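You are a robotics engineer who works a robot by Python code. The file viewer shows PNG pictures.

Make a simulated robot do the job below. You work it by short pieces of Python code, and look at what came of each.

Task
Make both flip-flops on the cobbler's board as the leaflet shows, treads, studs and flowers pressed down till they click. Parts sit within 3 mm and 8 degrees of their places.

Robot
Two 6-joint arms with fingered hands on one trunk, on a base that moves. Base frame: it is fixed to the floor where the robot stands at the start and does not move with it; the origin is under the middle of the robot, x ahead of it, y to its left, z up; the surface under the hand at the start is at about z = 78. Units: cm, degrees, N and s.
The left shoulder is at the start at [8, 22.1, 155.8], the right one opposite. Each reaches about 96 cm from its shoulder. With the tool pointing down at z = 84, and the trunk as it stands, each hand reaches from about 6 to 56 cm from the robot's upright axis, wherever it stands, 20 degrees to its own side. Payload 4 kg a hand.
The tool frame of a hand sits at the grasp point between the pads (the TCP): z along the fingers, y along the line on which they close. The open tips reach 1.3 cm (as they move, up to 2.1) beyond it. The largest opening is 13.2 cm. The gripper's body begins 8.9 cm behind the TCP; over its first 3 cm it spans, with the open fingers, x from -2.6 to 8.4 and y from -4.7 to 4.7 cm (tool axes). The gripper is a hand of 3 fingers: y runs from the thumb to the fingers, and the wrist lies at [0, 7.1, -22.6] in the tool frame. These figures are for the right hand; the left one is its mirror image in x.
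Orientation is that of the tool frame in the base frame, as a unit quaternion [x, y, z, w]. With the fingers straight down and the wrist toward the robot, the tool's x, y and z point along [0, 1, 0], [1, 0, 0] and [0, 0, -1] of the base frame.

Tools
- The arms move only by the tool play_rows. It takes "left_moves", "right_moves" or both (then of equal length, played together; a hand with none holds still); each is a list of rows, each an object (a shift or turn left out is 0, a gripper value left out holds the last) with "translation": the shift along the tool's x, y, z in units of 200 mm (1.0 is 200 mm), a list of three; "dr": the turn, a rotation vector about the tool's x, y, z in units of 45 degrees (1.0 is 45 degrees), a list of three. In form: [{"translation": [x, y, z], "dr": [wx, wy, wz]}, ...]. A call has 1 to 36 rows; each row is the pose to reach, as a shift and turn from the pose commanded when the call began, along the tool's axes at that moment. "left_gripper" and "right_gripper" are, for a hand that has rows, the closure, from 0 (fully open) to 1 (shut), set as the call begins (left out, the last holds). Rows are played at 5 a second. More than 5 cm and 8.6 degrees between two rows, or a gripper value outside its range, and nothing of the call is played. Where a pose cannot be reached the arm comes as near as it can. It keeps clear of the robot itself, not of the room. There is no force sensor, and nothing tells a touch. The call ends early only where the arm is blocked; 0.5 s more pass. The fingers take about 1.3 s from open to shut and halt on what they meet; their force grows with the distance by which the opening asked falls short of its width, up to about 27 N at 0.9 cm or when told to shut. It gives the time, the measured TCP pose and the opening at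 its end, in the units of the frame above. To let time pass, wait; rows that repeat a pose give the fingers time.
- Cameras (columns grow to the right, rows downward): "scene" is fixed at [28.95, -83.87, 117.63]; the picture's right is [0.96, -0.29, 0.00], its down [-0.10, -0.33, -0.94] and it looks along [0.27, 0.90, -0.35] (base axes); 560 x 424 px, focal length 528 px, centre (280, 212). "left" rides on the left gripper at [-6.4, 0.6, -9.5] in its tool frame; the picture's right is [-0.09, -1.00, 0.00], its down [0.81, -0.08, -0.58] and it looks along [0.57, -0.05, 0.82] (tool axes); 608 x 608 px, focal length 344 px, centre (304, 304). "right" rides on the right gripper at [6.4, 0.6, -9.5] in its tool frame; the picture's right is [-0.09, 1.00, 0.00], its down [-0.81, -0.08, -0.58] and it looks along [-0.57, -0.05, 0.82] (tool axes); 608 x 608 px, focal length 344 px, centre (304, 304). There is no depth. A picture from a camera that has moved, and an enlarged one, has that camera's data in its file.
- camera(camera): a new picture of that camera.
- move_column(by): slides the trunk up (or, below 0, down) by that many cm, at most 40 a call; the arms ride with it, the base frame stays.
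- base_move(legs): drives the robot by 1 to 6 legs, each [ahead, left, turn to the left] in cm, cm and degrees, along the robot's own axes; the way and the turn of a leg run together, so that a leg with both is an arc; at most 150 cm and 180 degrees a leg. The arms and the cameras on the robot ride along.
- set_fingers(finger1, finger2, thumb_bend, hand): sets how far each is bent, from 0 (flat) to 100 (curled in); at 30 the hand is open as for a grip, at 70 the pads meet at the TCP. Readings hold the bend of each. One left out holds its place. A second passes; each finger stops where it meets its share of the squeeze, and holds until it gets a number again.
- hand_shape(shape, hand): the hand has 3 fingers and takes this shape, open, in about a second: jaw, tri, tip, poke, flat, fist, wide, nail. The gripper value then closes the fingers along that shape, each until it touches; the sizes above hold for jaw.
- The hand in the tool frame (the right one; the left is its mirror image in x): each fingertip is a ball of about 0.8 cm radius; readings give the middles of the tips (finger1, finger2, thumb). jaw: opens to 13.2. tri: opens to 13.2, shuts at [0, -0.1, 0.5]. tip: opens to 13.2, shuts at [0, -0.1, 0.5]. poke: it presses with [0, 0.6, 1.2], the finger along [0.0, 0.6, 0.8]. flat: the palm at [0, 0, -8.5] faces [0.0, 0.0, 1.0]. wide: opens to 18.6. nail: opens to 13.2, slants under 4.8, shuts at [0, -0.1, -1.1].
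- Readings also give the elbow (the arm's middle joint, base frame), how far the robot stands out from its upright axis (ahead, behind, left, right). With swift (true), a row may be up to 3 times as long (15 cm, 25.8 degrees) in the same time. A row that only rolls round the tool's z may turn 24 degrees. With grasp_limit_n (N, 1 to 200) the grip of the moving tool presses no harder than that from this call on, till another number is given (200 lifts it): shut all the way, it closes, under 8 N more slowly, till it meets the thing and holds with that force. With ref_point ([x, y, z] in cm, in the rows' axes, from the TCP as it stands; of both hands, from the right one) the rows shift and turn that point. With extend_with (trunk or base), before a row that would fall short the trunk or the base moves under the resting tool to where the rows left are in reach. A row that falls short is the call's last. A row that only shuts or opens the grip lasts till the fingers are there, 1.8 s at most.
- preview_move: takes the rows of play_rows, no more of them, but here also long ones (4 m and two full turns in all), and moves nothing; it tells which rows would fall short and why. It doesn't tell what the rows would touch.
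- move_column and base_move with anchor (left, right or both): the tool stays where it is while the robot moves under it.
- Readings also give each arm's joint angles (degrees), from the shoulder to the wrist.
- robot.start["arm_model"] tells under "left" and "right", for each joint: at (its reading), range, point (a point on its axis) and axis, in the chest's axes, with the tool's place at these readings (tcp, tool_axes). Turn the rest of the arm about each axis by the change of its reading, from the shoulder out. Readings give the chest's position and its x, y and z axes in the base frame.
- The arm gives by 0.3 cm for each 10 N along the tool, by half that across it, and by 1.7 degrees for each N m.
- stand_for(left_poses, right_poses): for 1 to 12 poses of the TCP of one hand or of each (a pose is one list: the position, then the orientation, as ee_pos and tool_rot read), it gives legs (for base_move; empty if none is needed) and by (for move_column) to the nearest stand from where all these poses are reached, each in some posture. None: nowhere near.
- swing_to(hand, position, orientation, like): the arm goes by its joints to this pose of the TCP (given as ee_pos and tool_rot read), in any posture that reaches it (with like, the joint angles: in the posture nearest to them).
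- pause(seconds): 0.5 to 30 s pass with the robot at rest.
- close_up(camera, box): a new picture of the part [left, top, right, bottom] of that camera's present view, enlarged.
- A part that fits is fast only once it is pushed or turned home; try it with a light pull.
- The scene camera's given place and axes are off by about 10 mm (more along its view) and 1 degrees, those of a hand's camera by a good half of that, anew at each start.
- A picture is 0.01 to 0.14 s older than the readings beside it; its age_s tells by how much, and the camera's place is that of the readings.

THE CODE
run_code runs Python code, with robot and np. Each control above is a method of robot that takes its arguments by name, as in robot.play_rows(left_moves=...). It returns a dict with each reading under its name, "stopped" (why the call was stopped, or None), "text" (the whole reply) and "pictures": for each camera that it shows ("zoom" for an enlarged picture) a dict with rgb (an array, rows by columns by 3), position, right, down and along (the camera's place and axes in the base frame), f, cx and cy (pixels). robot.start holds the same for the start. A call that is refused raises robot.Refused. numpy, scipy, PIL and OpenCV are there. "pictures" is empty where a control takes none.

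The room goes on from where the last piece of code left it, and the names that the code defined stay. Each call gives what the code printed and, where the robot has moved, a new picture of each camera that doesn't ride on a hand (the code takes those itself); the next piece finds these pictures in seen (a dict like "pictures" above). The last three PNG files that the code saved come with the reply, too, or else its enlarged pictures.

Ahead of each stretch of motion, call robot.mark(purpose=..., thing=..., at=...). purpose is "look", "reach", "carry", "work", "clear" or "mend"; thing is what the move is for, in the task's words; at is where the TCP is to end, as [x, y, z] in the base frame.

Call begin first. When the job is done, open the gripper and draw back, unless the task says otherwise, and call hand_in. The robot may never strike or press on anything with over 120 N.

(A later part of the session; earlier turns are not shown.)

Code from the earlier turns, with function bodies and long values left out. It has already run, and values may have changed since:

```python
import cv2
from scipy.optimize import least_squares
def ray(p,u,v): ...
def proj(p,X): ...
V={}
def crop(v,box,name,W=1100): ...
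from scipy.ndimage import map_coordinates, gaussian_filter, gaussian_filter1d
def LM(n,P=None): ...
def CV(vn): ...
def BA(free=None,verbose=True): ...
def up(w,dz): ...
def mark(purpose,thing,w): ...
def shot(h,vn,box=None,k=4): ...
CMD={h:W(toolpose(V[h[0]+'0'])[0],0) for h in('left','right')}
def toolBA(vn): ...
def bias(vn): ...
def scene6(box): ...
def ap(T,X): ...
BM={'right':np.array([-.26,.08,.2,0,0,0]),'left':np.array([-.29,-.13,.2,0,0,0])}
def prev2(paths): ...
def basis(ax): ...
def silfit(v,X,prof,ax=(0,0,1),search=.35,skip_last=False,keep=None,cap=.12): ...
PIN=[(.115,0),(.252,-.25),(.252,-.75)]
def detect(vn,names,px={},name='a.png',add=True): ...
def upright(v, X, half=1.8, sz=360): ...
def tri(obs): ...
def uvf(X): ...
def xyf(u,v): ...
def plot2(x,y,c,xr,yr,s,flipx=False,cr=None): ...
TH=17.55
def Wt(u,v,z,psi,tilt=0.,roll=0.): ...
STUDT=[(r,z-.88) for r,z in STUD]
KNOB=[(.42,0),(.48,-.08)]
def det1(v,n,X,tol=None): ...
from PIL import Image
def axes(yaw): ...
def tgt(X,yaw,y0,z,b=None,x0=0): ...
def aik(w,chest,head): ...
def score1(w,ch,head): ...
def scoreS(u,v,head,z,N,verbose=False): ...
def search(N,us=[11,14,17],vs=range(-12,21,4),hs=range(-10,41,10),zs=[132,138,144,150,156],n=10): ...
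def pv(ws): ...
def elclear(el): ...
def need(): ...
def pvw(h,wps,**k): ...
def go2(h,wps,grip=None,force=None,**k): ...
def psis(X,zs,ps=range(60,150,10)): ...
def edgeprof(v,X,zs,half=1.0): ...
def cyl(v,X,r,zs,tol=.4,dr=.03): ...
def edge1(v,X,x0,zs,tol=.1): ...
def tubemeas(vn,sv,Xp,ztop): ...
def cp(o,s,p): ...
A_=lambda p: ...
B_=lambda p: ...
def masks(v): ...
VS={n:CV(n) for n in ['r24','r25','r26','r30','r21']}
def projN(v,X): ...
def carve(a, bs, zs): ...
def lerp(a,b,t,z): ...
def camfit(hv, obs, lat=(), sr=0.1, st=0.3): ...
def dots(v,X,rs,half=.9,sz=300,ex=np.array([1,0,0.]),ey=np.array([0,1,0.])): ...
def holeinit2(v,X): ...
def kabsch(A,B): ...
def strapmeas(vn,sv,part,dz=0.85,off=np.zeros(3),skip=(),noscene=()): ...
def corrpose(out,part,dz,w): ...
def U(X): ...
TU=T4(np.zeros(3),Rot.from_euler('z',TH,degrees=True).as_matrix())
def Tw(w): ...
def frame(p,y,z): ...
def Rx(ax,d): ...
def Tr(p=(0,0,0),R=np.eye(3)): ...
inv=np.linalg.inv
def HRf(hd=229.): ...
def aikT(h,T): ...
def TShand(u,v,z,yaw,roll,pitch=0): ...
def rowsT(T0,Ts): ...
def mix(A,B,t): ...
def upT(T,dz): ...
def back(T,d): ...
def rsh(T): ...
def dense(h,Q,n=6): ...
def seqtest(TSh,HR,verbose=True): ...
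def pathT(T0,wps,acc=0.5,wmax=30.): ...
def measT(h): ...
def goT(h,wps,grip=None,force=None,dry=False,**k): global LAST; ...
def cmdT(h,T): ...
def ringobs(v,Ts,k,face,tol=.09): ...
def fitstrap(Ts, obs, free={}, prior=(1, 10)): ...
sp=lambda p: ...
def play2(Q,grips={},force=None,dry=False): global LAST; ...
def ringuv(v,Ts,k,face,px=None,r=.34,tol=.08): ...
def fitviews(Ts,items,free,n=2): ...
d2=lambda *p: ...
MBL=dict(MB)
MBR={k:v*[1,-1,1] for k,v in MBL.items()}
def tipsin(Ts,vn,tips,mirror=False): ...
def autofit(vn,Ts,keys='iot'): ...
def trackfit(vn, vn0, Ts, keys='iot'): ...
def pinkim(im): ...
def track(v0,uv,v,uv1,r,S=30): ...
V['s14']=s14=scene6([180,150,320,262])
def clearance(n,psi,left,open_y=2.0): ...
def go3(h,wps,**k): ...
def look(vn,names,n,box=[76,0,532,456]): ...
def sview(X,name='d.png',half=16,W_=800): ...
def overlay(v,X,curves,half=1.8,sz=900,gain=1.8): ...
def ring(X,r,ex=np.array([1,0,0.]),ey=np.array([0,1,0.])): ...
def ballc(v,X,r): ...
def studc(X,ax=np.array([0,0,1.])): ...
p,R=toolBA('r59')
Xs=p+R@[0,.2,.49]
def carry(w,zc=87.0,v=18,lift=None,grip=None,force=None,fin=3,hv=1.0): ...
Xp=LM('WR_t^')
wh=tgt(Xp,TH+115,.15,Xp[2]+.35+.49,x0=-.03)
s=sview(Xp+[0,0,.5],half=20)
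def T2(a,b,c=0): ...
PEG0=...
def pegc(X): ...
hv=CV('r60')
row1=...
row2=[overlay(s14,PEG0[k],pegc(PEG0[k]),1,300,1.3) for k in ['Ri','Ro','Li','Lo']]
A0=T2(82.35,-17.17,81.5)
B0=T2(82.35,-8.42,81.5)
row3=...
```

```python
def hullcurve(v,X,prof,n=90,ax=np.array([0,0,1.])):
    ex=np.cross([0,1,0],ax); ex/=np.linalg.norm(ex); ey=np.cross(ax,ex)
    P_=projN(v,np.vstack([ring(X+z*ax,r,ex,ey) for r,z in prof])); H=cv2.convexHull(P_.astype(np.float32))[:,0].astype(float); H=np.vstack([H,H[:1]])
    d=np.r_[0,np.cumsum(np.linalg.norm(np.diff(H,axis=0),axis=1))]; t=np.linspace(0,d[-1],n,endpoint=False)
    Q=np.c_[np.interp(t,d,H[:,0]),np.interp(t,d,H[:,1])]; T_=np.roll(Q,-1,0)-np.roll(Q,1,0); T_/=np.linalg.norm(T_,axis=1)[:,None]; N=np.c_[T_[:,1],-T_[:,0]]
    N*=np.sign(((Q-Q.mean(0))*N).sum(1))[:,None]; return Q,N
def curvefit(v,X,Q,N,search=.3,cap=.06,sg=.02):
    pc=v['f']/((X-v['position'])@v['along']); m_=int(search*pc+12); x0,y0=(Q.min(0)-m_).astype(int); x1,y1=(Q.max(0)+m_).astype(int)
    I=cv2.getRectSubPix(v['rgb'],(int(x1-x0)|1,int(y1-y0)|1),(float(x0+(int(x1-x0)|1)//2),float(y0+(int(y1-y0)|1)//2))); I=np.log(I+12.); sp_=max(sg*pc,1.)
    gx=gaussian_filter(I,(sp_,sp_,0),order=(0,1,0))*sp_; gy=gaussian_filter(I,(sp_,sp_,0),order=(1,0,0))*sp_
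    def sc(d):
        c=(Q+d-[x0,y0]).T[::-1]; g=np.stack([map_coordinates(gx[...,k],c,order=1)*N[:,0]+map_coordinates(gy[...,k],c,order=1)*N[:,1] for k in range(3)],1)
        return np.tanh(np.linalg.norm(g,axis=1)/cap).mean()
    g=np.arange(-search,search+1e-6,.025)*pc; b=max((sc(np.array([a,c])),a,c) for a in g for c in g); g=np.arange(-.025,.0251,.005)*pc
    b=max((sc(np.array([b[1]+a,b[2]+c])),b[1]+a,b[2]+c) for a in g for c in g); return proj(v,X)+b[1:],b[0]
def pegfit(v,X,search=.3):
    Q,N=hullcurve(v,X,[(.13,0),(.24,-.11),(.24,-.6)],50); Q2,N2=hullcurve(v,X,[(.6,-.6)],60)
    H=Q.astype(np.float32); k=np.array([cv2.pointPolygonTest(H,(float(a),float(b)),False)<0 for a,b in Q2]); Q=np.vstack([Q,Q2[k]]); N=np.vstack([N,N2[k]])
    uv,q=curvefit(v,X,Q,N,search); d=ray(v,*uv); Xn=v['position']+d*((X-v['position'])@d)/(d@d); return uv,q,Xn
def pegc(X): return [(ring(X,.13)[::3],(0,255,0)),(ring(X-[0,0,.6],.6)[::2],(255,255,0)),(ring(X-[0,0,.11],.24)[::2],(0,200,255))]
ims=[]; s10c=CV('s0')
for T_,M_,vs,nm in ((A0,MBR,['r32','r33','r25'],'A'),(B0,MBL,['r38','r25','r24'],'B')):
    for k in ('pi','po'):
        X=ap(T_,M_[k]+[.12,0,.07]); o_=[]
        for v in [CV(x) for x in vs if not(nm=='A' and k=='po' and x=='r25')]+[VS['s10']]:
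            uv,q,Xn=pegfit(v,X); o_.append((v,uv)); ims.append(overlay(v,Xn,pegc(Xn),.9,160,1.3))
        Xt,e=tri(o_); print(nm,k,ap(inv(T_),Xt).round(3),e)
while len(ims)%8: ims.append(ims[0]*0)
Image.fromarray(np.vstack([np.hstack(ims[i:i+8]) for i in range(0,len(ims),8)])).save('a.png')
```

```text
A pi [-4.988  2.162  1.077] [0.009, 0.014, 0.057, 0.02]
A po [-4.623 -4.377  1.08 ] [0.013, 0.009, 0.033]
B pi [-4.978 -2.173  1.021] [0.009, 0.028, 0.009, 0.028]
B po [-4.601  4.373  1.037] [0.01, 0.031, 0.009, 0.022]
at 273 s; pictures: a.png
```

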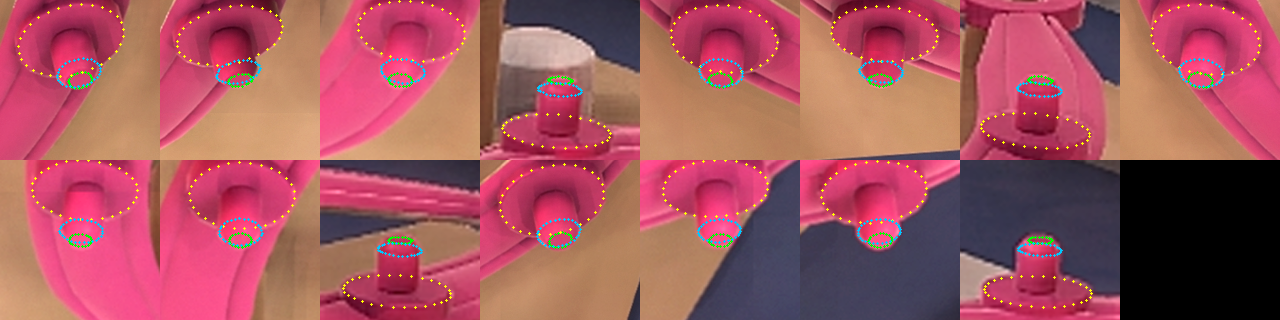

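```python
PM={'Ri':np.array([-4.98,2.17,1.05]),'Ro':np.array([-4.61,-4.375,1.05]),'Li':np.array([-4.98,-2.17,1.05]),'Lo':np.array([-4.61,4.375,1.05])}
PO={'R':np.array([56.787,-12.491,83.85]),'L':np.array([56.79,-2.87,83.85])}
SX={'R':np.zeros(4),'L':np.zeros(4)}
def PEG(k,sx=None):
    x=(sx or SX)[k[0]]; c=np.array([-8.4,0,0]); return ap(TU,PO[k[0]]+c+x[:3]+Rx('z',x[3])@(PM[k]-c))
POBS=[]; CAMD={}
def pegobs(vn,v,keys,search=.3):
    ims=[]
    for k in keys:
        X=PEG(k)-CAMD.get(vn,0); uv=proj(v,X)
        if not(40<uv[0]<v['rgb'].shape[1]-40 and 40<uv[1]<v['rgb'].shape[0]-40): print('out',k); continue
        uv,q,Xn=pegfit(v,X,search); POBS.append((vn,v,k,uv,.03 if vn[0]=='s' else .02)); ims.append(overlay(v,Xn,pegc(Xn),.9,200,1.3)); print(k,'q %.2f'%q,(Xn-X).round(2),end='; ')
    return ims
def pegBA(views=None):
    obs=[o for o in POBS if views is None or o[0] in views]; names=sorted({o[0] for o in obs if o[0][0]!='s'})
    def res(x):
        sx={'R':x[:4],'L':x[4:8]}; r=[x[:8]/np.array([.05,.05,.05,.3]*2),x[8:]/.12]
        for n,v,k,uv,sg in obs:
            X=(PEG(k,sx) if isinstance(k,str) else k)-(x[8+3*names.index(n):11+3*names.index(n)] if n in names else 0)
            r.append((proj(v,X)-uv)*((X-v['position'])@v['along'])/v['f']/sg)
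        return np.concatenate(r)
    s_=least_squares(res,np.zeros(8+3*len(names)),loss='soft_l1',f_scale=2); x=s_.x; SX['R']=x[:4]; SX['L']=x[4:8]
    for i,n in enumerate(names): CAMD[n]=x[8+3*i:11+3*i]
    f=s_.fun[len(x):].reshape(-1,2); print('SX',x[:8].round(2),'bad',[(o[0],o[2] if isinstance(o[2],str) else 'X',e.round(1)) for o,e in zip(obs,f) if abs(e).max()>2.2])
def farobs(vn,v,names):
    for n in names:
        a=silfit(v,LM(n),STUDT if n[0]=='s' else KNOB) if n[0] in 'sf' else silfit(v,LM(n),PIN,skip_last=True)
        L=np.linalg.norm(LM(n)-v['position']); POBS.append((vn,v,LM(n),a['uv'],.02+.002*L)); print(n,(a['X']-LM(n)).round(2),end='; ')
def studfit(sv,Xb,r=.71,h=.35,search=.35):
    Q,N=hullcurve(sv,Xb,[(r,0),(r,h)],80); top=projN(sv,Xb+[0,0,h]); up_=top-projN(sv,Xb); up_/=np.linalg.norm(up_); k=(N@up_)<.15
    uv,q=curvefit(sv,Xb,Q[k],N[k],search,cap=.04); d=ray(sv,*uv); return uv,q,sv['position']+d*((Xb-sv['position'])@d)/(d@d)
def heldoff(vn,sv,Xp,inh=(-.03,.15,.49),r=.71,ims=[]):
    p,R=toolBA(vn); p=p+CAMD.get(vn,0); Xb=p+R@np.array(inh); uv,q,Xs=studfit(sv,Xb,r)
    d=ray(sv,*uv); ex=R[:,0]; t=((Xb-sv['position'])@ex)/(d@ex); Xc=sv['position']+t*d
    print('\nbias',(p-V[vn]['cmd'][:3]).round(2),'| hand est - pin',(Xb-Xp).round(2),'| scene q %.2f'%q,'combined - pin',(Xc-Xp).round(2),'in tool',(R.T@(Xc-p)).round(2))
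    im=overlay(sv,Xs,[(ring(Xs,r),(0,255,0)),(ring(Xp,.12)[::4],(255,255,0))],max(1.3,r+.5),400,1.8)
    ims=list(ims); ims+= [np.zeros((200,200,3),np.uint8)]*(len(ims)%2)
    Image.fromarray(np.hstack([im]+[np.vstack(ims[i:i+2]) for i in range(0,len(ims),2)])).save('a.png'); return Xc-Xp,p-V[vn]['cmd'][:3]
ims=pegobs('s14',s14,PM); ims+=pegobs('r60',hv,['Ri','Ro','Li']); farobs('r60',hv,['fy2']); pegBA(); print(CAMD)
off,b=heldoff('r60',s,Xp,ims=ims)
```

```text
Ri q 0.99 [ 0.05 -0.02 -0.03]; Ro q 0.96 [ 0.09 -0.04 -0.03]; Li q 0.98 [ 0.05 -0.02 -0.02]; Lo q 0.99 [ 0.11 -0.03 -0.01]; Ri q 0.95 [0.03 0.01 0.01]; Ro q 0.95 [0.07 0.01 0.02]; Li q 0.93 [0.07 0.01 0.  ]; fy2 [-0.02  0.05  0.01]; SX [ 0.03 -0.05 -0.02  0.24  0.06 -0.03 -0.02 -0.24] bad []
{'r60': array([-0.007, -0.038, -0.024])}

bias [ 0.02 -0.05  0.11] | hand est - pin [-0.19 -0.05  0.34] | scene q 0.98 combined - pin [-0.2  -0.04  0.28] in tool [-0.03  0.16  0.54]
at 273 s; pictures: a.png
```

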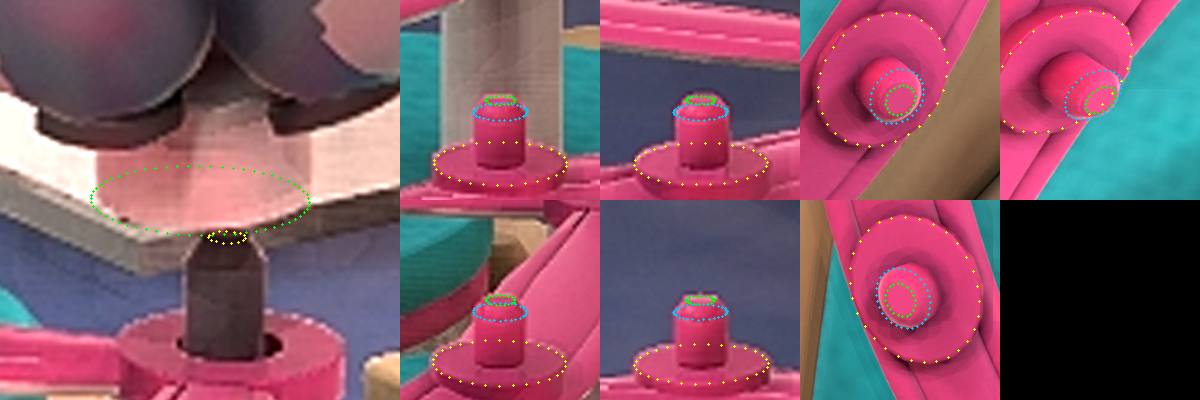

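```python
w=CMD['right'].copy(); w[:3]+=[.11,.04,-.17]
go3('right',[(w,1)],acc=.4)
def recheck(vn,Xp,keys,inh=(-.03,.15,.49),r=.71,far=()):
    shot('right',vn); s=sview(Xp+[0,0,.5],half=20); hv=CV(vn); ims=pegobs(vn,hv,keys); farobs(vn,hv,far); pegBA()
    return heldoff(vn,s,Xp,inh,r,ims)
off,b=recheck('r61',Xp,['Ri','Ro','Li'])
```

```text
4 rows every row is in reach (12, 'el')
right t 274.1 stop None meas-cmd [ 0.02 -0.11 -0.06] [ 0.15 -0.07  0.37] open 0.04 [[1.19, 0.45, -1.12], [-1.26, 0.44, -0.99], [-0.04, -0.73, -1.24]] [-3.2, -22.8, 0.0, 105.7, -39.9, -86.2, -83.2]
r61 cam-derived pose - cmd [ 0.04 -0.12  0.14  0.31 -0.1  -0.15]
Ri q 0.95 [-0.   -0.02 -0.01]; Ro q 0.94 [ 0.03 -0.07  0.02]; Li q 0.93 [ 0.   -0.01 -0.01]; SX [ 0.03 -0.06 -0.02  0.29  0.06 -0.04 -0.02 -0.24] bad []

bias [ 0.04 -0.06  0.07] | hand est - pin [-0.07 -0.02  0.13] | scene q 0.99 combined - pin [-0.06 -0.03  0.08] in tool [-0.03  0.14  0.54]
at 274 s; pictures: scene, d.png, a.png
```

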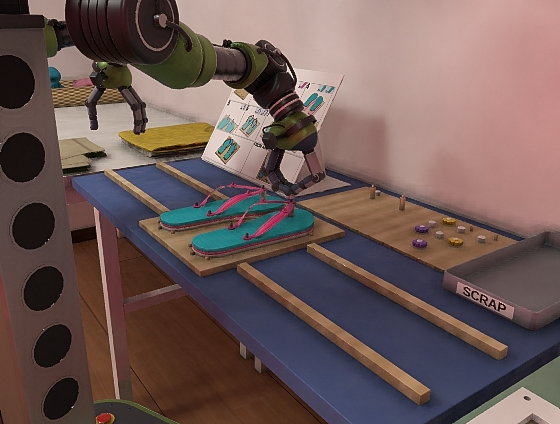

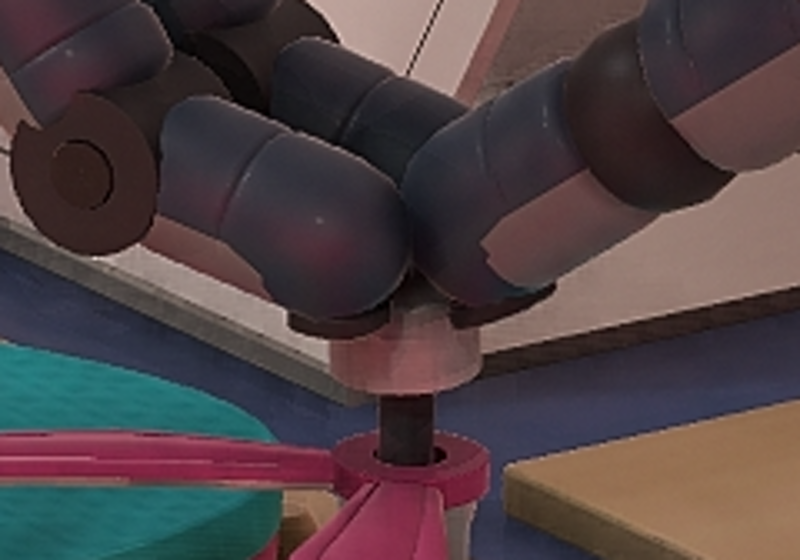

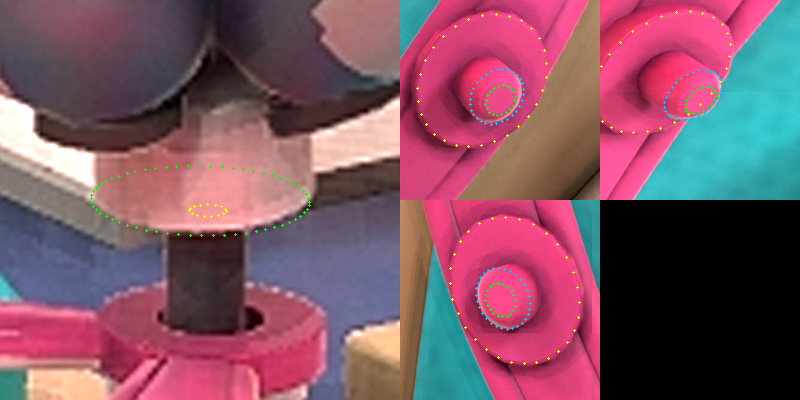

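```python
w=CMD['right'].copy(); w[:3]+=[.02,.02,-.8]
go3('right',[(w,1)],acc=.4)
shot('right','r62',[152,152,456,380]); s=sview(Xp,half=20); off,b=heldoff('r62',s,Xp)
```

```text
7 rows every row is in reach (12, 'el')
right t 275.6 stop None meas-cmd [ 0.04 -0.13  0.06] [ 0.15 -0.07  0.27] open 0.04 [[1.19, 0.45, -1.12], [-1.26, 0.44, -0.99], [-0.04, -0.73, -1.24]] [-3.1, -22.4, 0.0, 104.2, -40.0, -85.3, -82.5]
r62 cam-derived pose - cmd [ 0.06 -0.    0.2   0.24 -0.22 -0.14]

bias [ 0.06 -0.    0.2 ] | hand est - pin [-0.02  0.06 -0.54] | scene q 0.99 combined - pin [ 0.03 -0.   -0.76] in tool [-0.03  0.07  0.71]
at 276 s; pictures: scene, d.png, a.png
```

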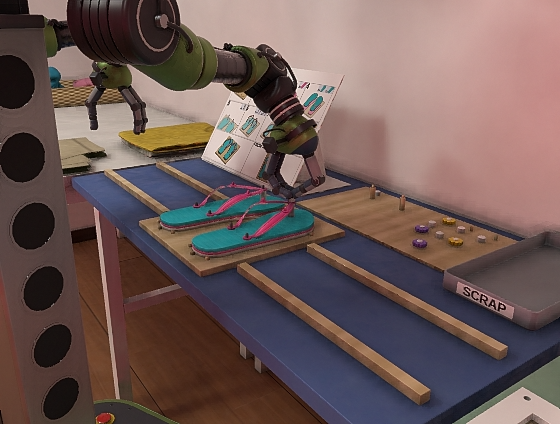

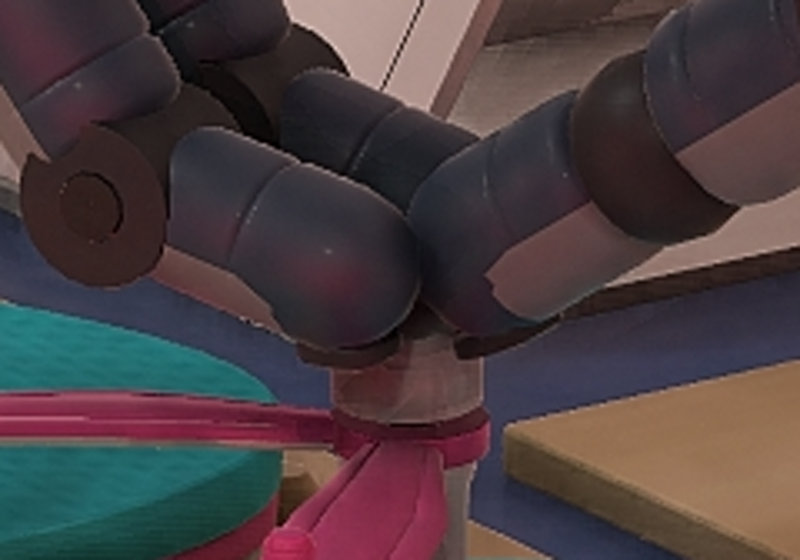

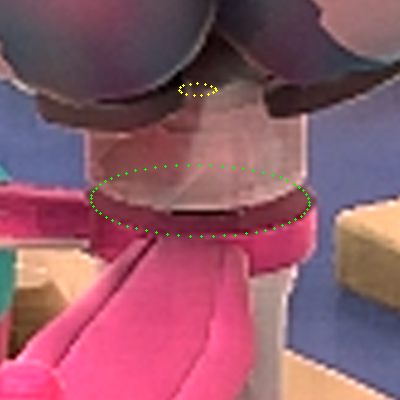

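```python
w0=CMD['right'].copy(); mark('work','stud',up(w0,-1.0))
go3('right',[(up(w0,-1.0),1.2)],acc=.4,force=7)
shot('right','r63',[152,152,456,380]); s=sview(Xp,half=20)
Image.fromarray(overlay(s,Xp-[0,0,.5],[(ring(Xp-[0,0,.75],.73),(0,255,0))],1.5,700,1.8)).save('a.png')
```

```text
7 rows every row is in reach (12, 'el')
right t 277.1 stop None meas-cmd [ 0.1  -0.2   0.83] [ 0.23 -0.28  0.27] open 0.04 [[1.21, 0.28, -1.25], [-1.2, 0.47, -1.07], [0.01, -0.7, -1.31]] [-2.9, -22.2, 0.0, 103.5, -40.1, -84.6, -82.2]
r63 cam-derived pose - cmd [ 0.22 -0.05  0.96  0.31 -0.47 -0.05]
at 277 s; pictures: scene, d.png, a.png
```

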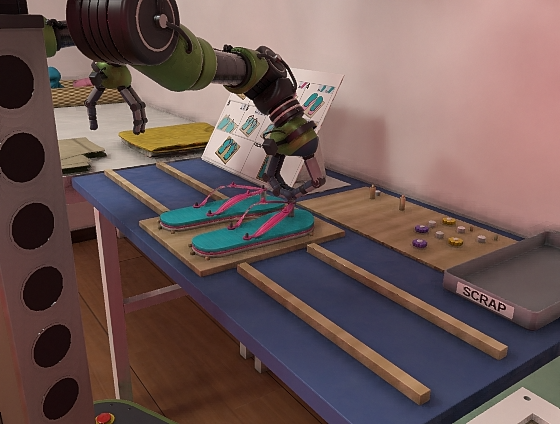

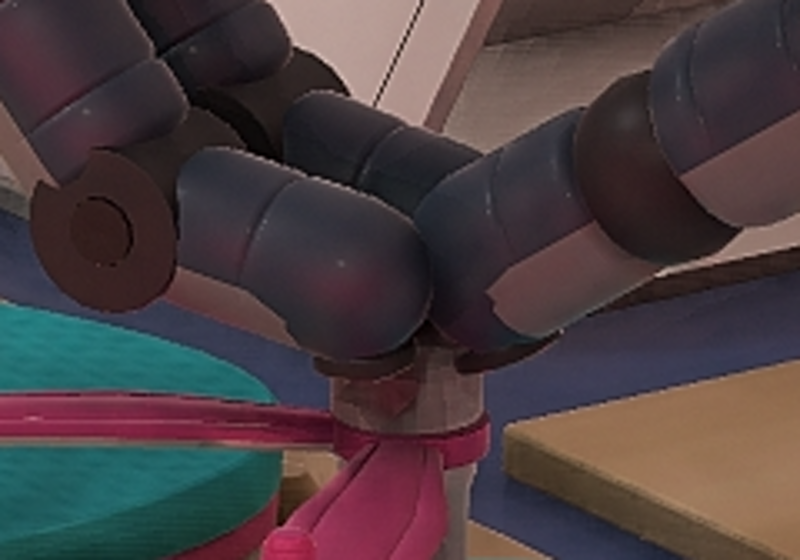

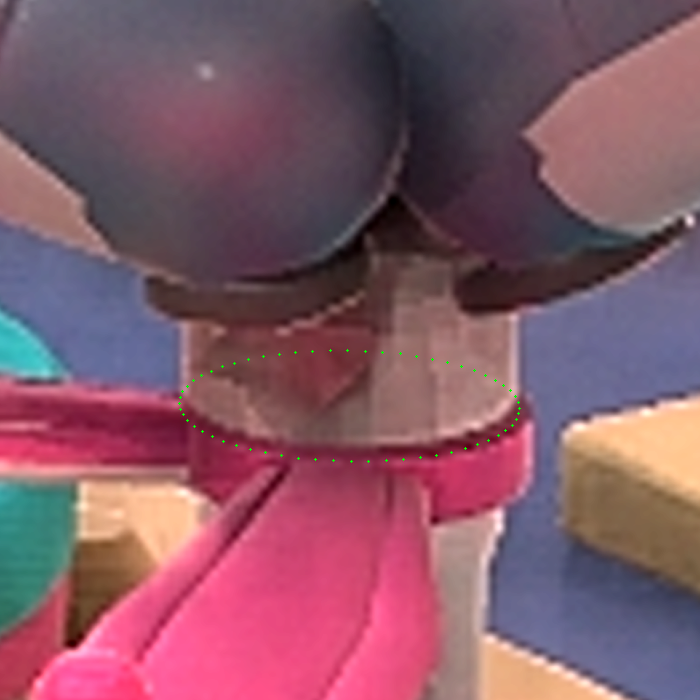

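```python
w=CMD['right'].copy(); mark('work','stud',up(w,1.8))
go3('right',[(up(w,0.8),3),(up(w,1.8),2)],force=2)
Xp=LM('WR_t^'); s=sview(Xp,half=20)
shot('right','r64',[76,0,532,456]); crop(V['r64'],[850,750,1650,1450],'b.png',800)
```

```text
7 rows every row is in reach (12, 'el')
right t 279.0 stop None meas-cmd [ 0.14 -0.11  0.18] [ 0.26 -0.02  0.37] open 0.04 [[1.27, 0.3, -1.08], [-1.16, 0.31, -1.22], [0.03, -0.47, -1.29]] [-3.1, -22.7, 0.0, 105.8, -39.9, -86.3, -83.4]
r64 cam-derived pose - cmd [ 0.07 -0.04  0.22  0.28 -0.23 -0.14]
at 287 s; pictures: scene, d.png, b.png
```

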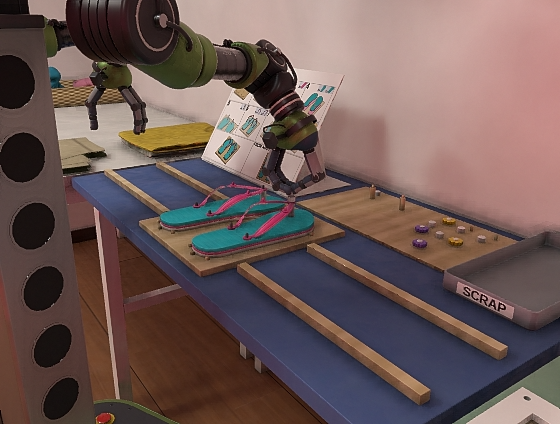

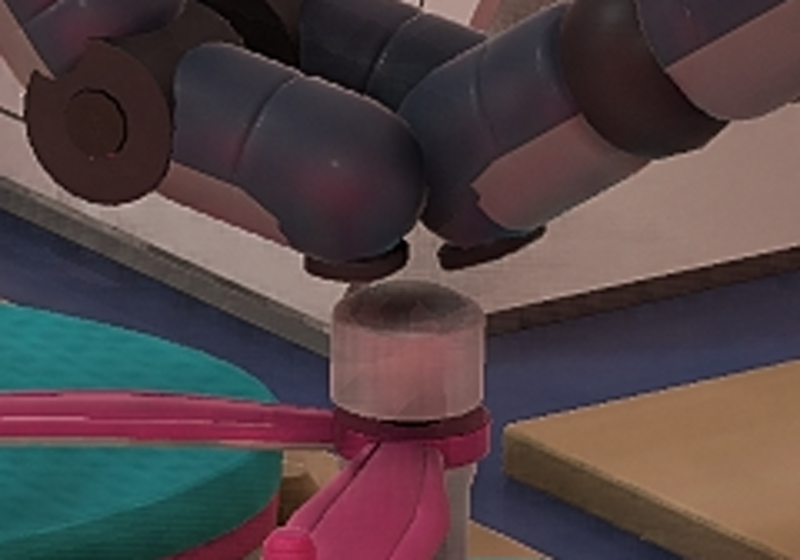

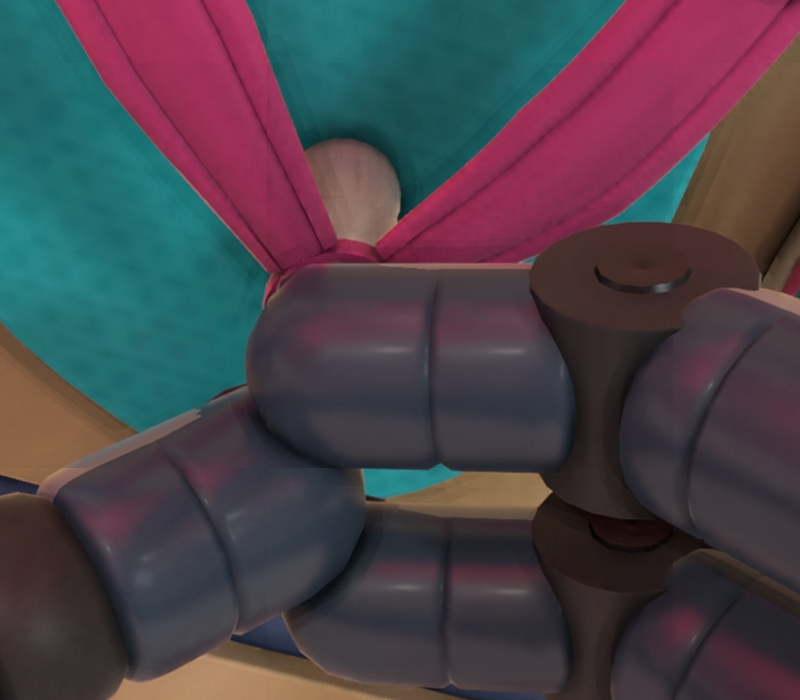

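```python
Xp=LM('WR_t^'); uv,q,Xs=studfit(s,Xp+[0,0,-.7]); print(q,(Xs-Xp).round(3))
im=overlay(s,Xs,[(ring(Xs,.71)[::3],(0,255,0)),(ring(Xp+[0,0,-.75],.75)[::3],(255,255,0))],1.2,800,2.0)
im2=overlay(s,Xs,[],1.2,800,2.4)
Image.fromarray(np.hstack([im,im2])).save('a.png'); print(STUDT,KNOB); print(s['rgb'].shape,s['f'])
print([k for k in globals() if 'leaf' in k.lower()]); import os; print(os.listdir('.'))
```

```text
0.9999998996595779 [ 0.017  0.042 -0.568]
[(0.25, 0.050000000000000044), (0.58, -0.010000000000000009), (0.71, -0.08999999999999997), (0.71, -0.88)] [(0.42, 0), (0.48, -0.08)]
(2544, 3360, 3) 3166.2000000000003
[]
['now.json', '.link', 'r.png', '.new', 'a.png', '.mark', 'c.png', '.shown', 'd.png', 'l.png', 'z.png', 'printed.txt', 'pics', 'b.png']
at 287 s; pictures: a.png
```

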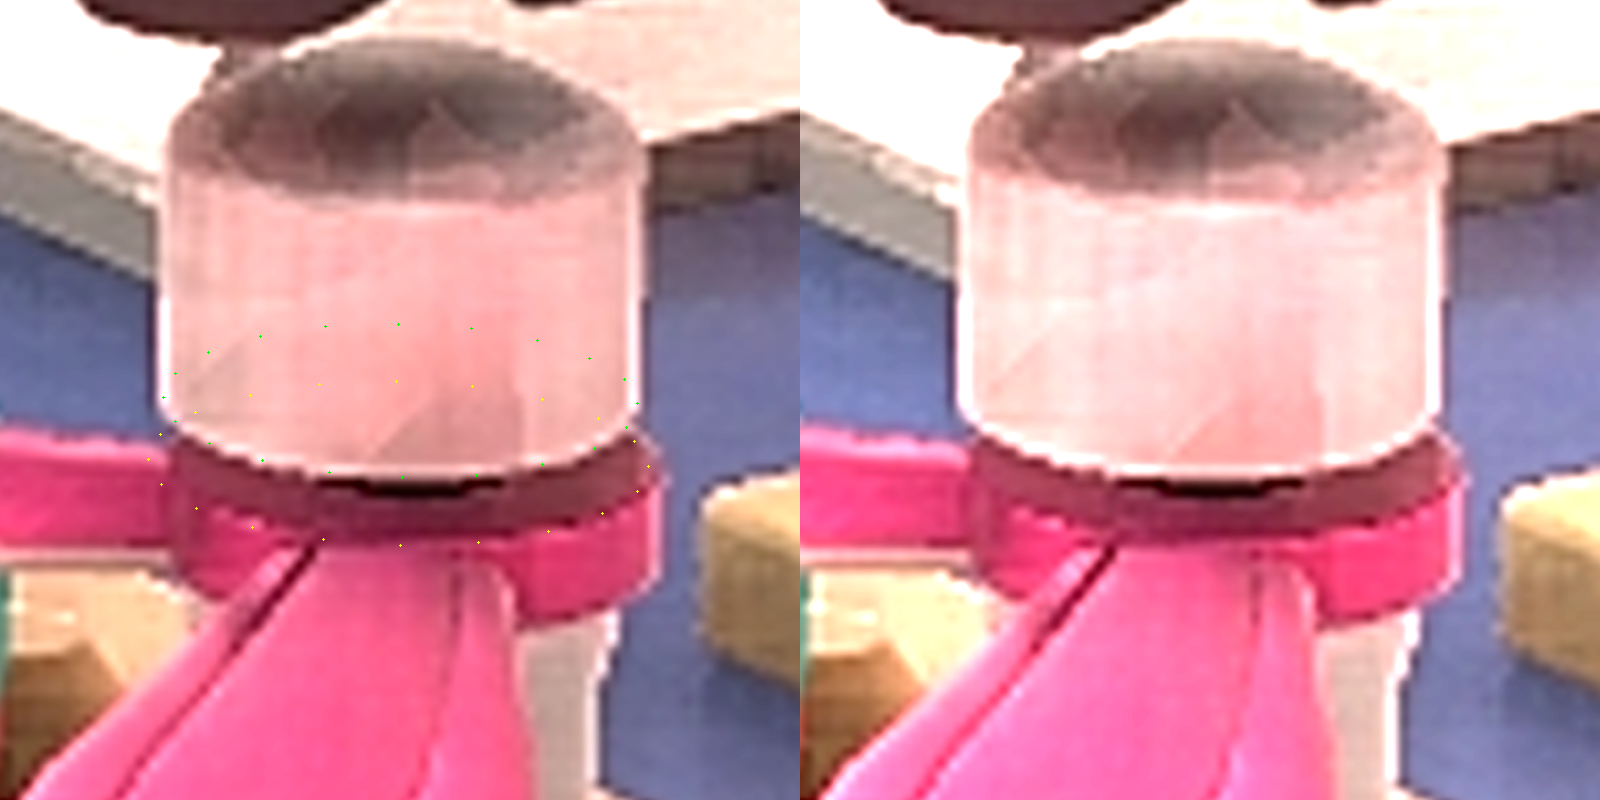

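```python
sv=[(k,v['rgb'].shape) for k,v in list(globals().items()) if isinstance(v,dict) and 'rgb' in v and 'position' in v and np.linalg.norm(np.array(v['position'])-s['position'])<3]
print(sv); print([ (o[0],o[2] if isinstance(o[2],str) else 'X') for o in POBS]); print(list(V)[-8:])
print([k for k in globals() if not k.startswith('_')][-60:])
```

```text
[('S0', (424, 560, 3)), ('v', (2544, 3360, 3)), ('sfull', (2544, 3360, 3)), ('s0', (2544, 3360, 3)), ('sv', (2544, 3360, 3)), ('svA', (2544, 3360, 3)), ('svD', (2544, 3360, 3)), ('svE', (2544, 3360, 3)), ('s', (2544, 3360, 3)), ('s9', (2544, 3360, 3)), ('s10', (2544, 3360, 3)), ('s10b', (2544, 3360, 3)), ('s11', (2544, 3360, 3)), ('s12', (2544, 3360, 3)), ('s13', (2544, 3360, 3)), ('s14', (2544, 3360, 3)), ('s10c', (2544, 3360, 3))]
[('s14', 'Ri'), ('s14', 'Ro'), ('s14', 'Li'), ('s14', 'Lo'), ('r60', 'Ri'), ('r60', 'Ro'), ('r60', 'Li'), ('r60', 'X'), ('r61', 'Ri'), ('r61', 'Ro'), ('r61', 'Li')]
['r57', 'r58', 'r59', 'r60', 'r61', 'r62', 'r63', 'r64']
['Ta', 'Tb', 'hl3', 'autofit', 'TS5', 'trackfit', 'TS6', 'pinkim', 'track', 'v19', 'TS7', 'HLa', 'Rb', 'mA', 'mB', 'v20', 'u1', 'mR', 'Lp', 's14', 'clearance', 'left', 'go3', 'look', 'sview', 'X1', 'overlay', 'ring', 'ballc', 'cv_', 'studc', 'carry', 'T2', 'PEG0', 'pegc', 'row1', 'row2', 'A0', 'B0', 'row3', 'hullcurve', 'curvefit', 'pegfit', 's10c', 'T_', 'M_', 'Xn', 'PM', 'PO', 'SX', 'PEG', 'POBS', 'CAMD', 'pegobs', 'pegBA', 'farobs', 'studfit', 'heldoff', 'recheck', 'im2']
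at 287 s; pictures: none, as the robot has not moved
```

```python
fs=sorted(os.listdir('pics'),key=lambda f:os.path.getmtime('pics/'+f)); print(len(fs),[(f,Image.open('pics/'+f).size) for f in fs[-24:] if f.endswith('png')])
```

```text
4514 [('1777_zoom.png', (608, 608)), ('331_zoom.png', (608, 608)), ('2329_zoom.png', (608, 608)), ('640_zoom.png', (560, 424)), ('542_zoom.png', (560, 424)), ('1538_zoom.png', (608, 608)), ('2327_zoom.png', (608, 608)), ('933_scene.png', (560, 424)), ('1166_zoom.png', (608, 608)), ('1396_zoom.png', (608, 608)), ('1578_zoom.png', (608, 608)), ('2114_zoom.png', (608, 608))]
at 287 s; pictures: none, as the robot has not moved
```

```python
fs=sorted([f for f in os.listdir('pics') if f.endswith('png')],key=lambda f:int(f.split('_')[0])); 
L=[(f,Image.open('pics/'+f).size) for f in fs[-110:]]; sc=[f for f,z in L if z==(560,424) and 'zoom' in f]; print(sc)
ims=[np.array(Image.open('pics/'+f).convert('RGB')) for f in sc[-6:]]
Image.fromarray(np.clip(np.vstack([np.hstack(ims[:3]),np.hstack(ims[3:6])])*1.5,0,255).astype(np.uint8)).save('a.png')
```

```text
['2373_zoom.png', '2404_zoom.png', '2435_zoom.png', '2447_zoom.png', '2459_zoom.png', '2464_zoom.png']
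at 287 s; pictures: a.png
```

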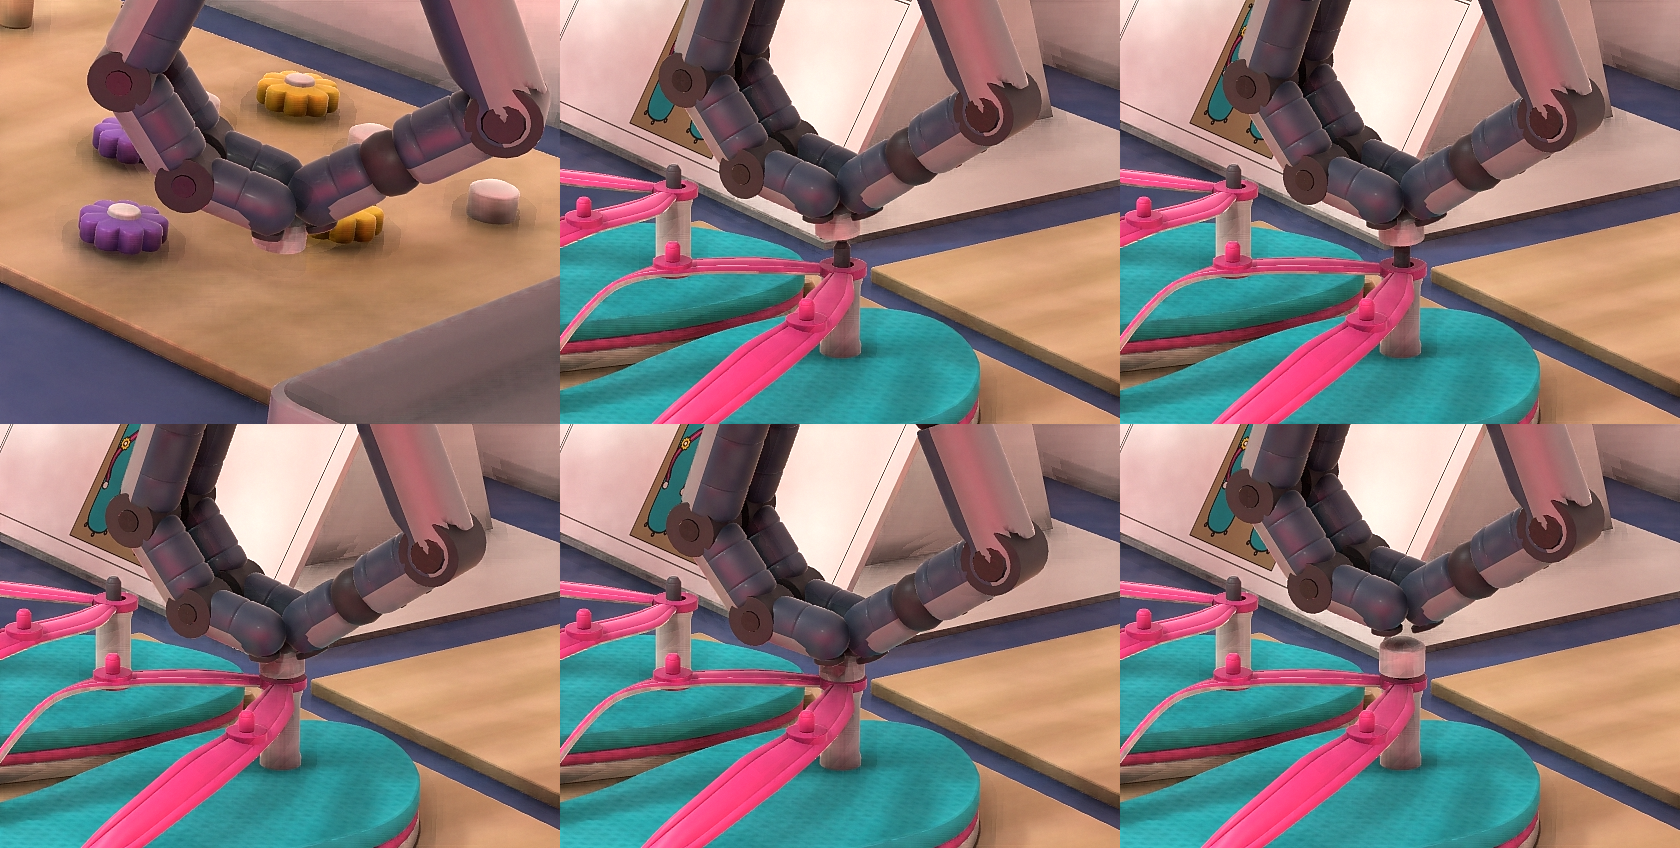

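```python
cr=[cv2.resize(i[200:290,240:330],None,fx=6,fy=6,interpolation=cv2.INTER_CUBIC) for i in ims[3:6]]
Image.fromarray(np.clip(np.hstack(cr)*1.7,0,255).astype(np.uint8)).save('a.png')
```

```text
at 287 s; pictures: a.png
```

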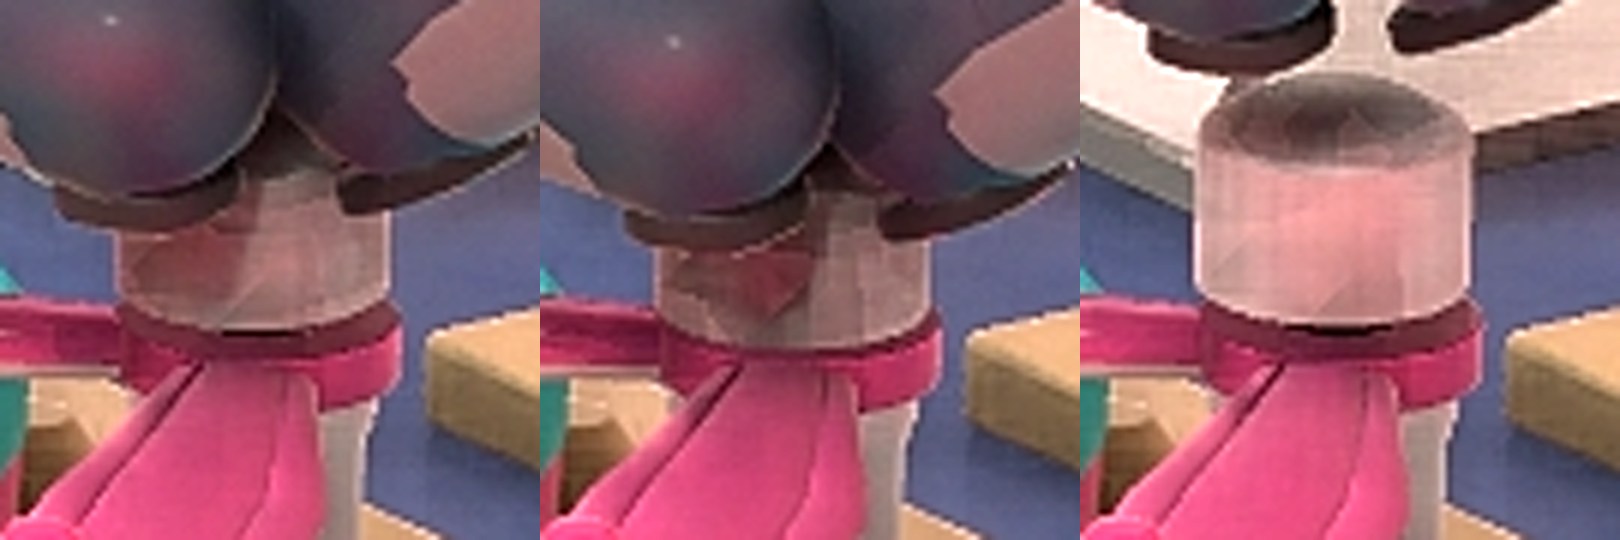

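```python
left=['st2','st3','st4','st5','st6','fp1','fp2','fy1','fy2']
for n in ['st3','st5','st4','st2']:
    print(n,U(LM(n)).round(1),[(p,round(clearance(n,p,left),2)) for p in range(90,140,5)])
print(BM, axes(TH+115), LM('st3'))
st=scene6([395,200,545,300]) if False else None
r=robot.close_up(camera='scene',box=[400,200,540,306]); Image.fromarray(cv2.resize(r['pictures']['zoom']['rgb'],None,fx=2,fy=2,interpolation=cv2.INTER_CUBIC)).save('a.png')
```

```text
st3 [ 81.6 -37.   79.5] [(90, np.float64(1.32)), (95, np.float64(1.2)), (100, np.float64(1.11)), (105, np.float64(1.05)), (110, np.float64(1.03)), (115, np.float64(1.01)), (120, np.float64(0.83)), (125, np.float64(0.62)), (130, np.float64(0.41)), (135, np.float64(0.17))]
st5 [ 80.1 -27.   79.5] [(90, np.float64(1.48)), (95, np.float64(1.31)), (100, np.float64(1.16)), (105, np.float64(1.0)), (110, np.float64(0.82)), (115, np.float64(0.65)), (120, np.float64(0.48)), (125, np.float64(0.28)), (130, np.float64(0.02)), (135, np.float64(-0.23))]
st4 [ 82.4 -32.1  79.5] [(90, np.float64(-0.2)), (95, np.float64(-0.26)), (100, np.float64(-0.28)), (105, np.float64(-0.26)), (110, np.float64(-0.2)), (115, np.float64(-0.1)), (120, np.float64(0.04)), (125, np.float64(0.19)), (130, np.float64(0.04)), (135, np.float64(-0.16))]
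st2 [ 76.9 -31.5  79.5] [(90, np.float64(-1.27)), (95, np.float64(-1.14)), (100, np.float64(-0.95)), (105, np.float64(-0.73)), (110, np.float64(-0.49)), (115, np.float64(-0.63)), (120, np.float64(-0.75)), (125, np.float64(-0.83)), (130, np.float64(-0.85)), (135, np.float64(-0.83))]
{'right': array([0.21, 0.  , 0.12, 0.  , 0.  , 0.  ]), 'left': array([0.2 , 0.03, 0.05, 0.  , 0.  , 0.  ])} (array([-0.737, -0.676,  0.   ]), array([-0.676,  0.737,  0.   ])) [ 89.015 -10.7    79.547]
at 289 s; pictures: a.png
```

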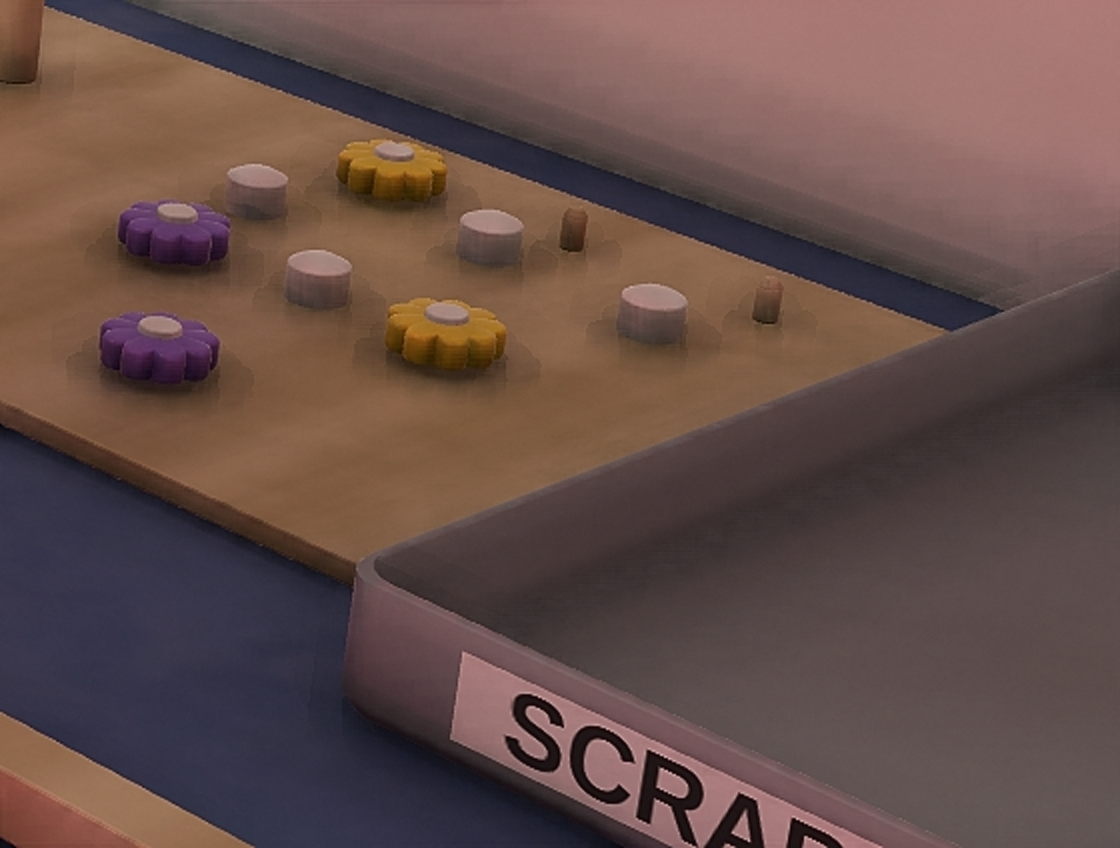

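```python
yaw=TH+115; w=tgt(LM('st3'),yaw,.24,80.3); mark('reach','stud',tgt(LM('st3'),yaw,.24,79.15))
go3('right',[(up(CMD['right'],1.2),6)]+[(lerp(CMD['right'],w,.3,87.0),18),(lerp(CMD['right'],w,.85,85.0),18),(up(w,1.5),9),(w,4)],grip=0.82,force=3,wmax=40)
shot('right','r65',[76,0,532,456]); crop(V['r65'],[300,0,2100,1800],'b.png',900)
r=robot.close_up(camera='scene',box=[420,190,560,296]); Image.fromarray(cv2.resize(r['pictures']['zoom']['rgb'],None,fx=2,fy=2,interpolation=cv2.INTER_CUBIC)).save('a.png')
```

```text
18 rows every row is in reach (10, 'el')
right t 293.8 stop None meas-cmd [ 0.13 -0.15  0.2 ] [0.36 0.02 0.27] open 2.3 [[1.19, 1.98, -1.11], [-1.2, 1.92, -0.98], [0.0, -2.06, -1.17]] [42.4, 18.5, 0.0, 53.0, -38.5, -48.8, -112.6]
r65 cam-derived pose - cmd [ 0.16 -0.13  0.25  0.32 -0.16 -0.07]
at 294 s; pictures: scene, b.png, a.png
```

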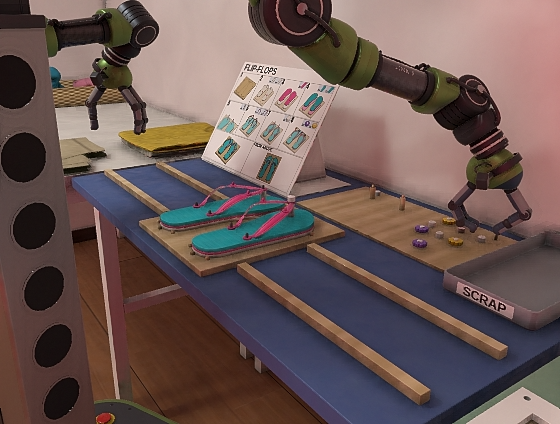

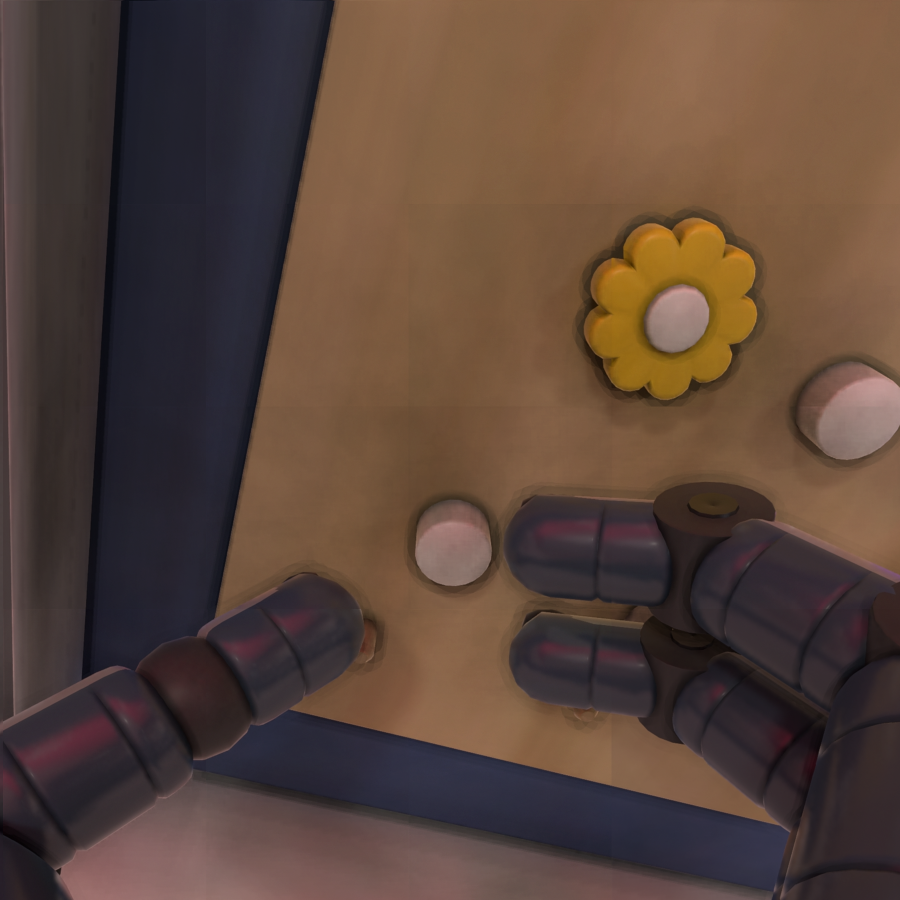

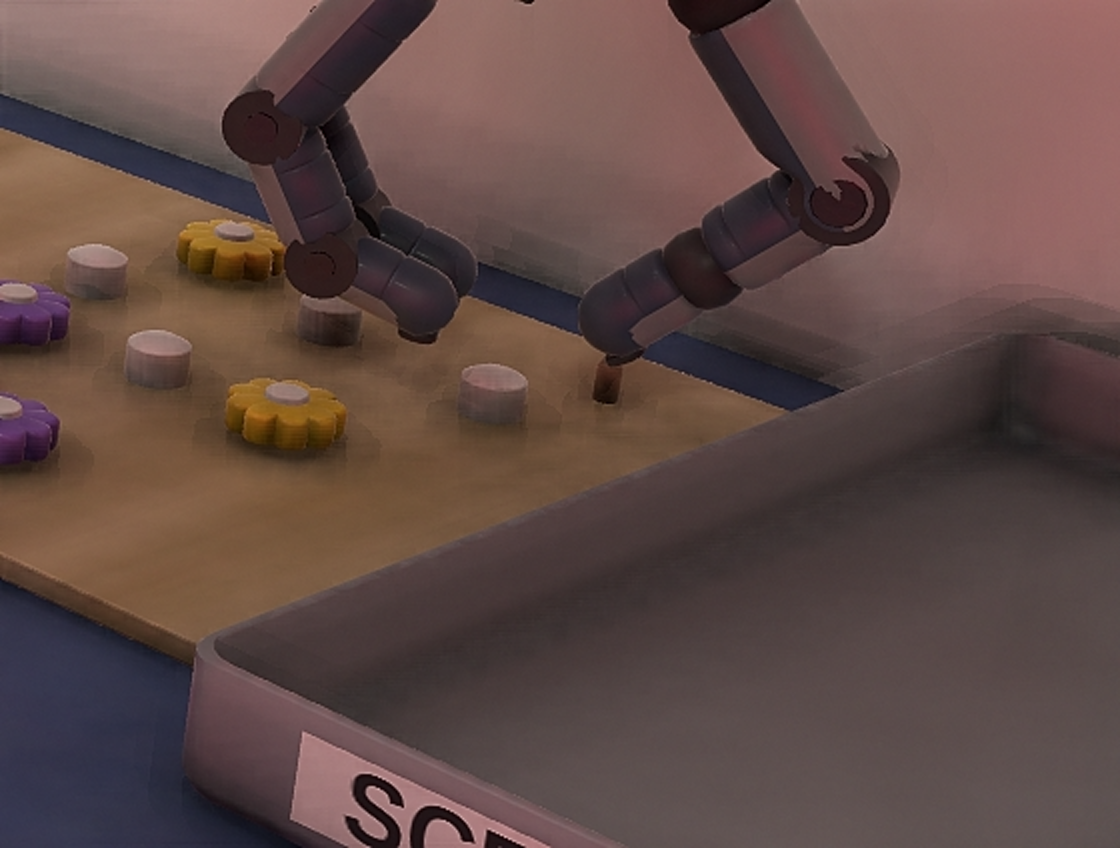

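```python
def look2(vn,names,n):
    detect(vn,names); BA(free=['e_'+vn],verbose=False); p,R=toolBA(vn)
    print('bias',bias(vn).round(2),'TCP z %.2f'%p[2],n,'in tool',(R.T@(LM(n)-p)).round(2))
look2('r65',['st3','fy1','st2'],'st3')
```

```text
st3 [ 0.03 -0.03  0.  ] q 0.450; fy1 [-0.03 -0.04 -0.04] q 0.599; st2 [-0.03  0.   -0.01] q 0.409; 
bias [ 0.19 -0.05  0.15  0.28 -0.05 -0.1 ] TCP z 80.33 st3 in tool [-0.05  0.26  0.78]
at 294 s; pictures: a.png
```

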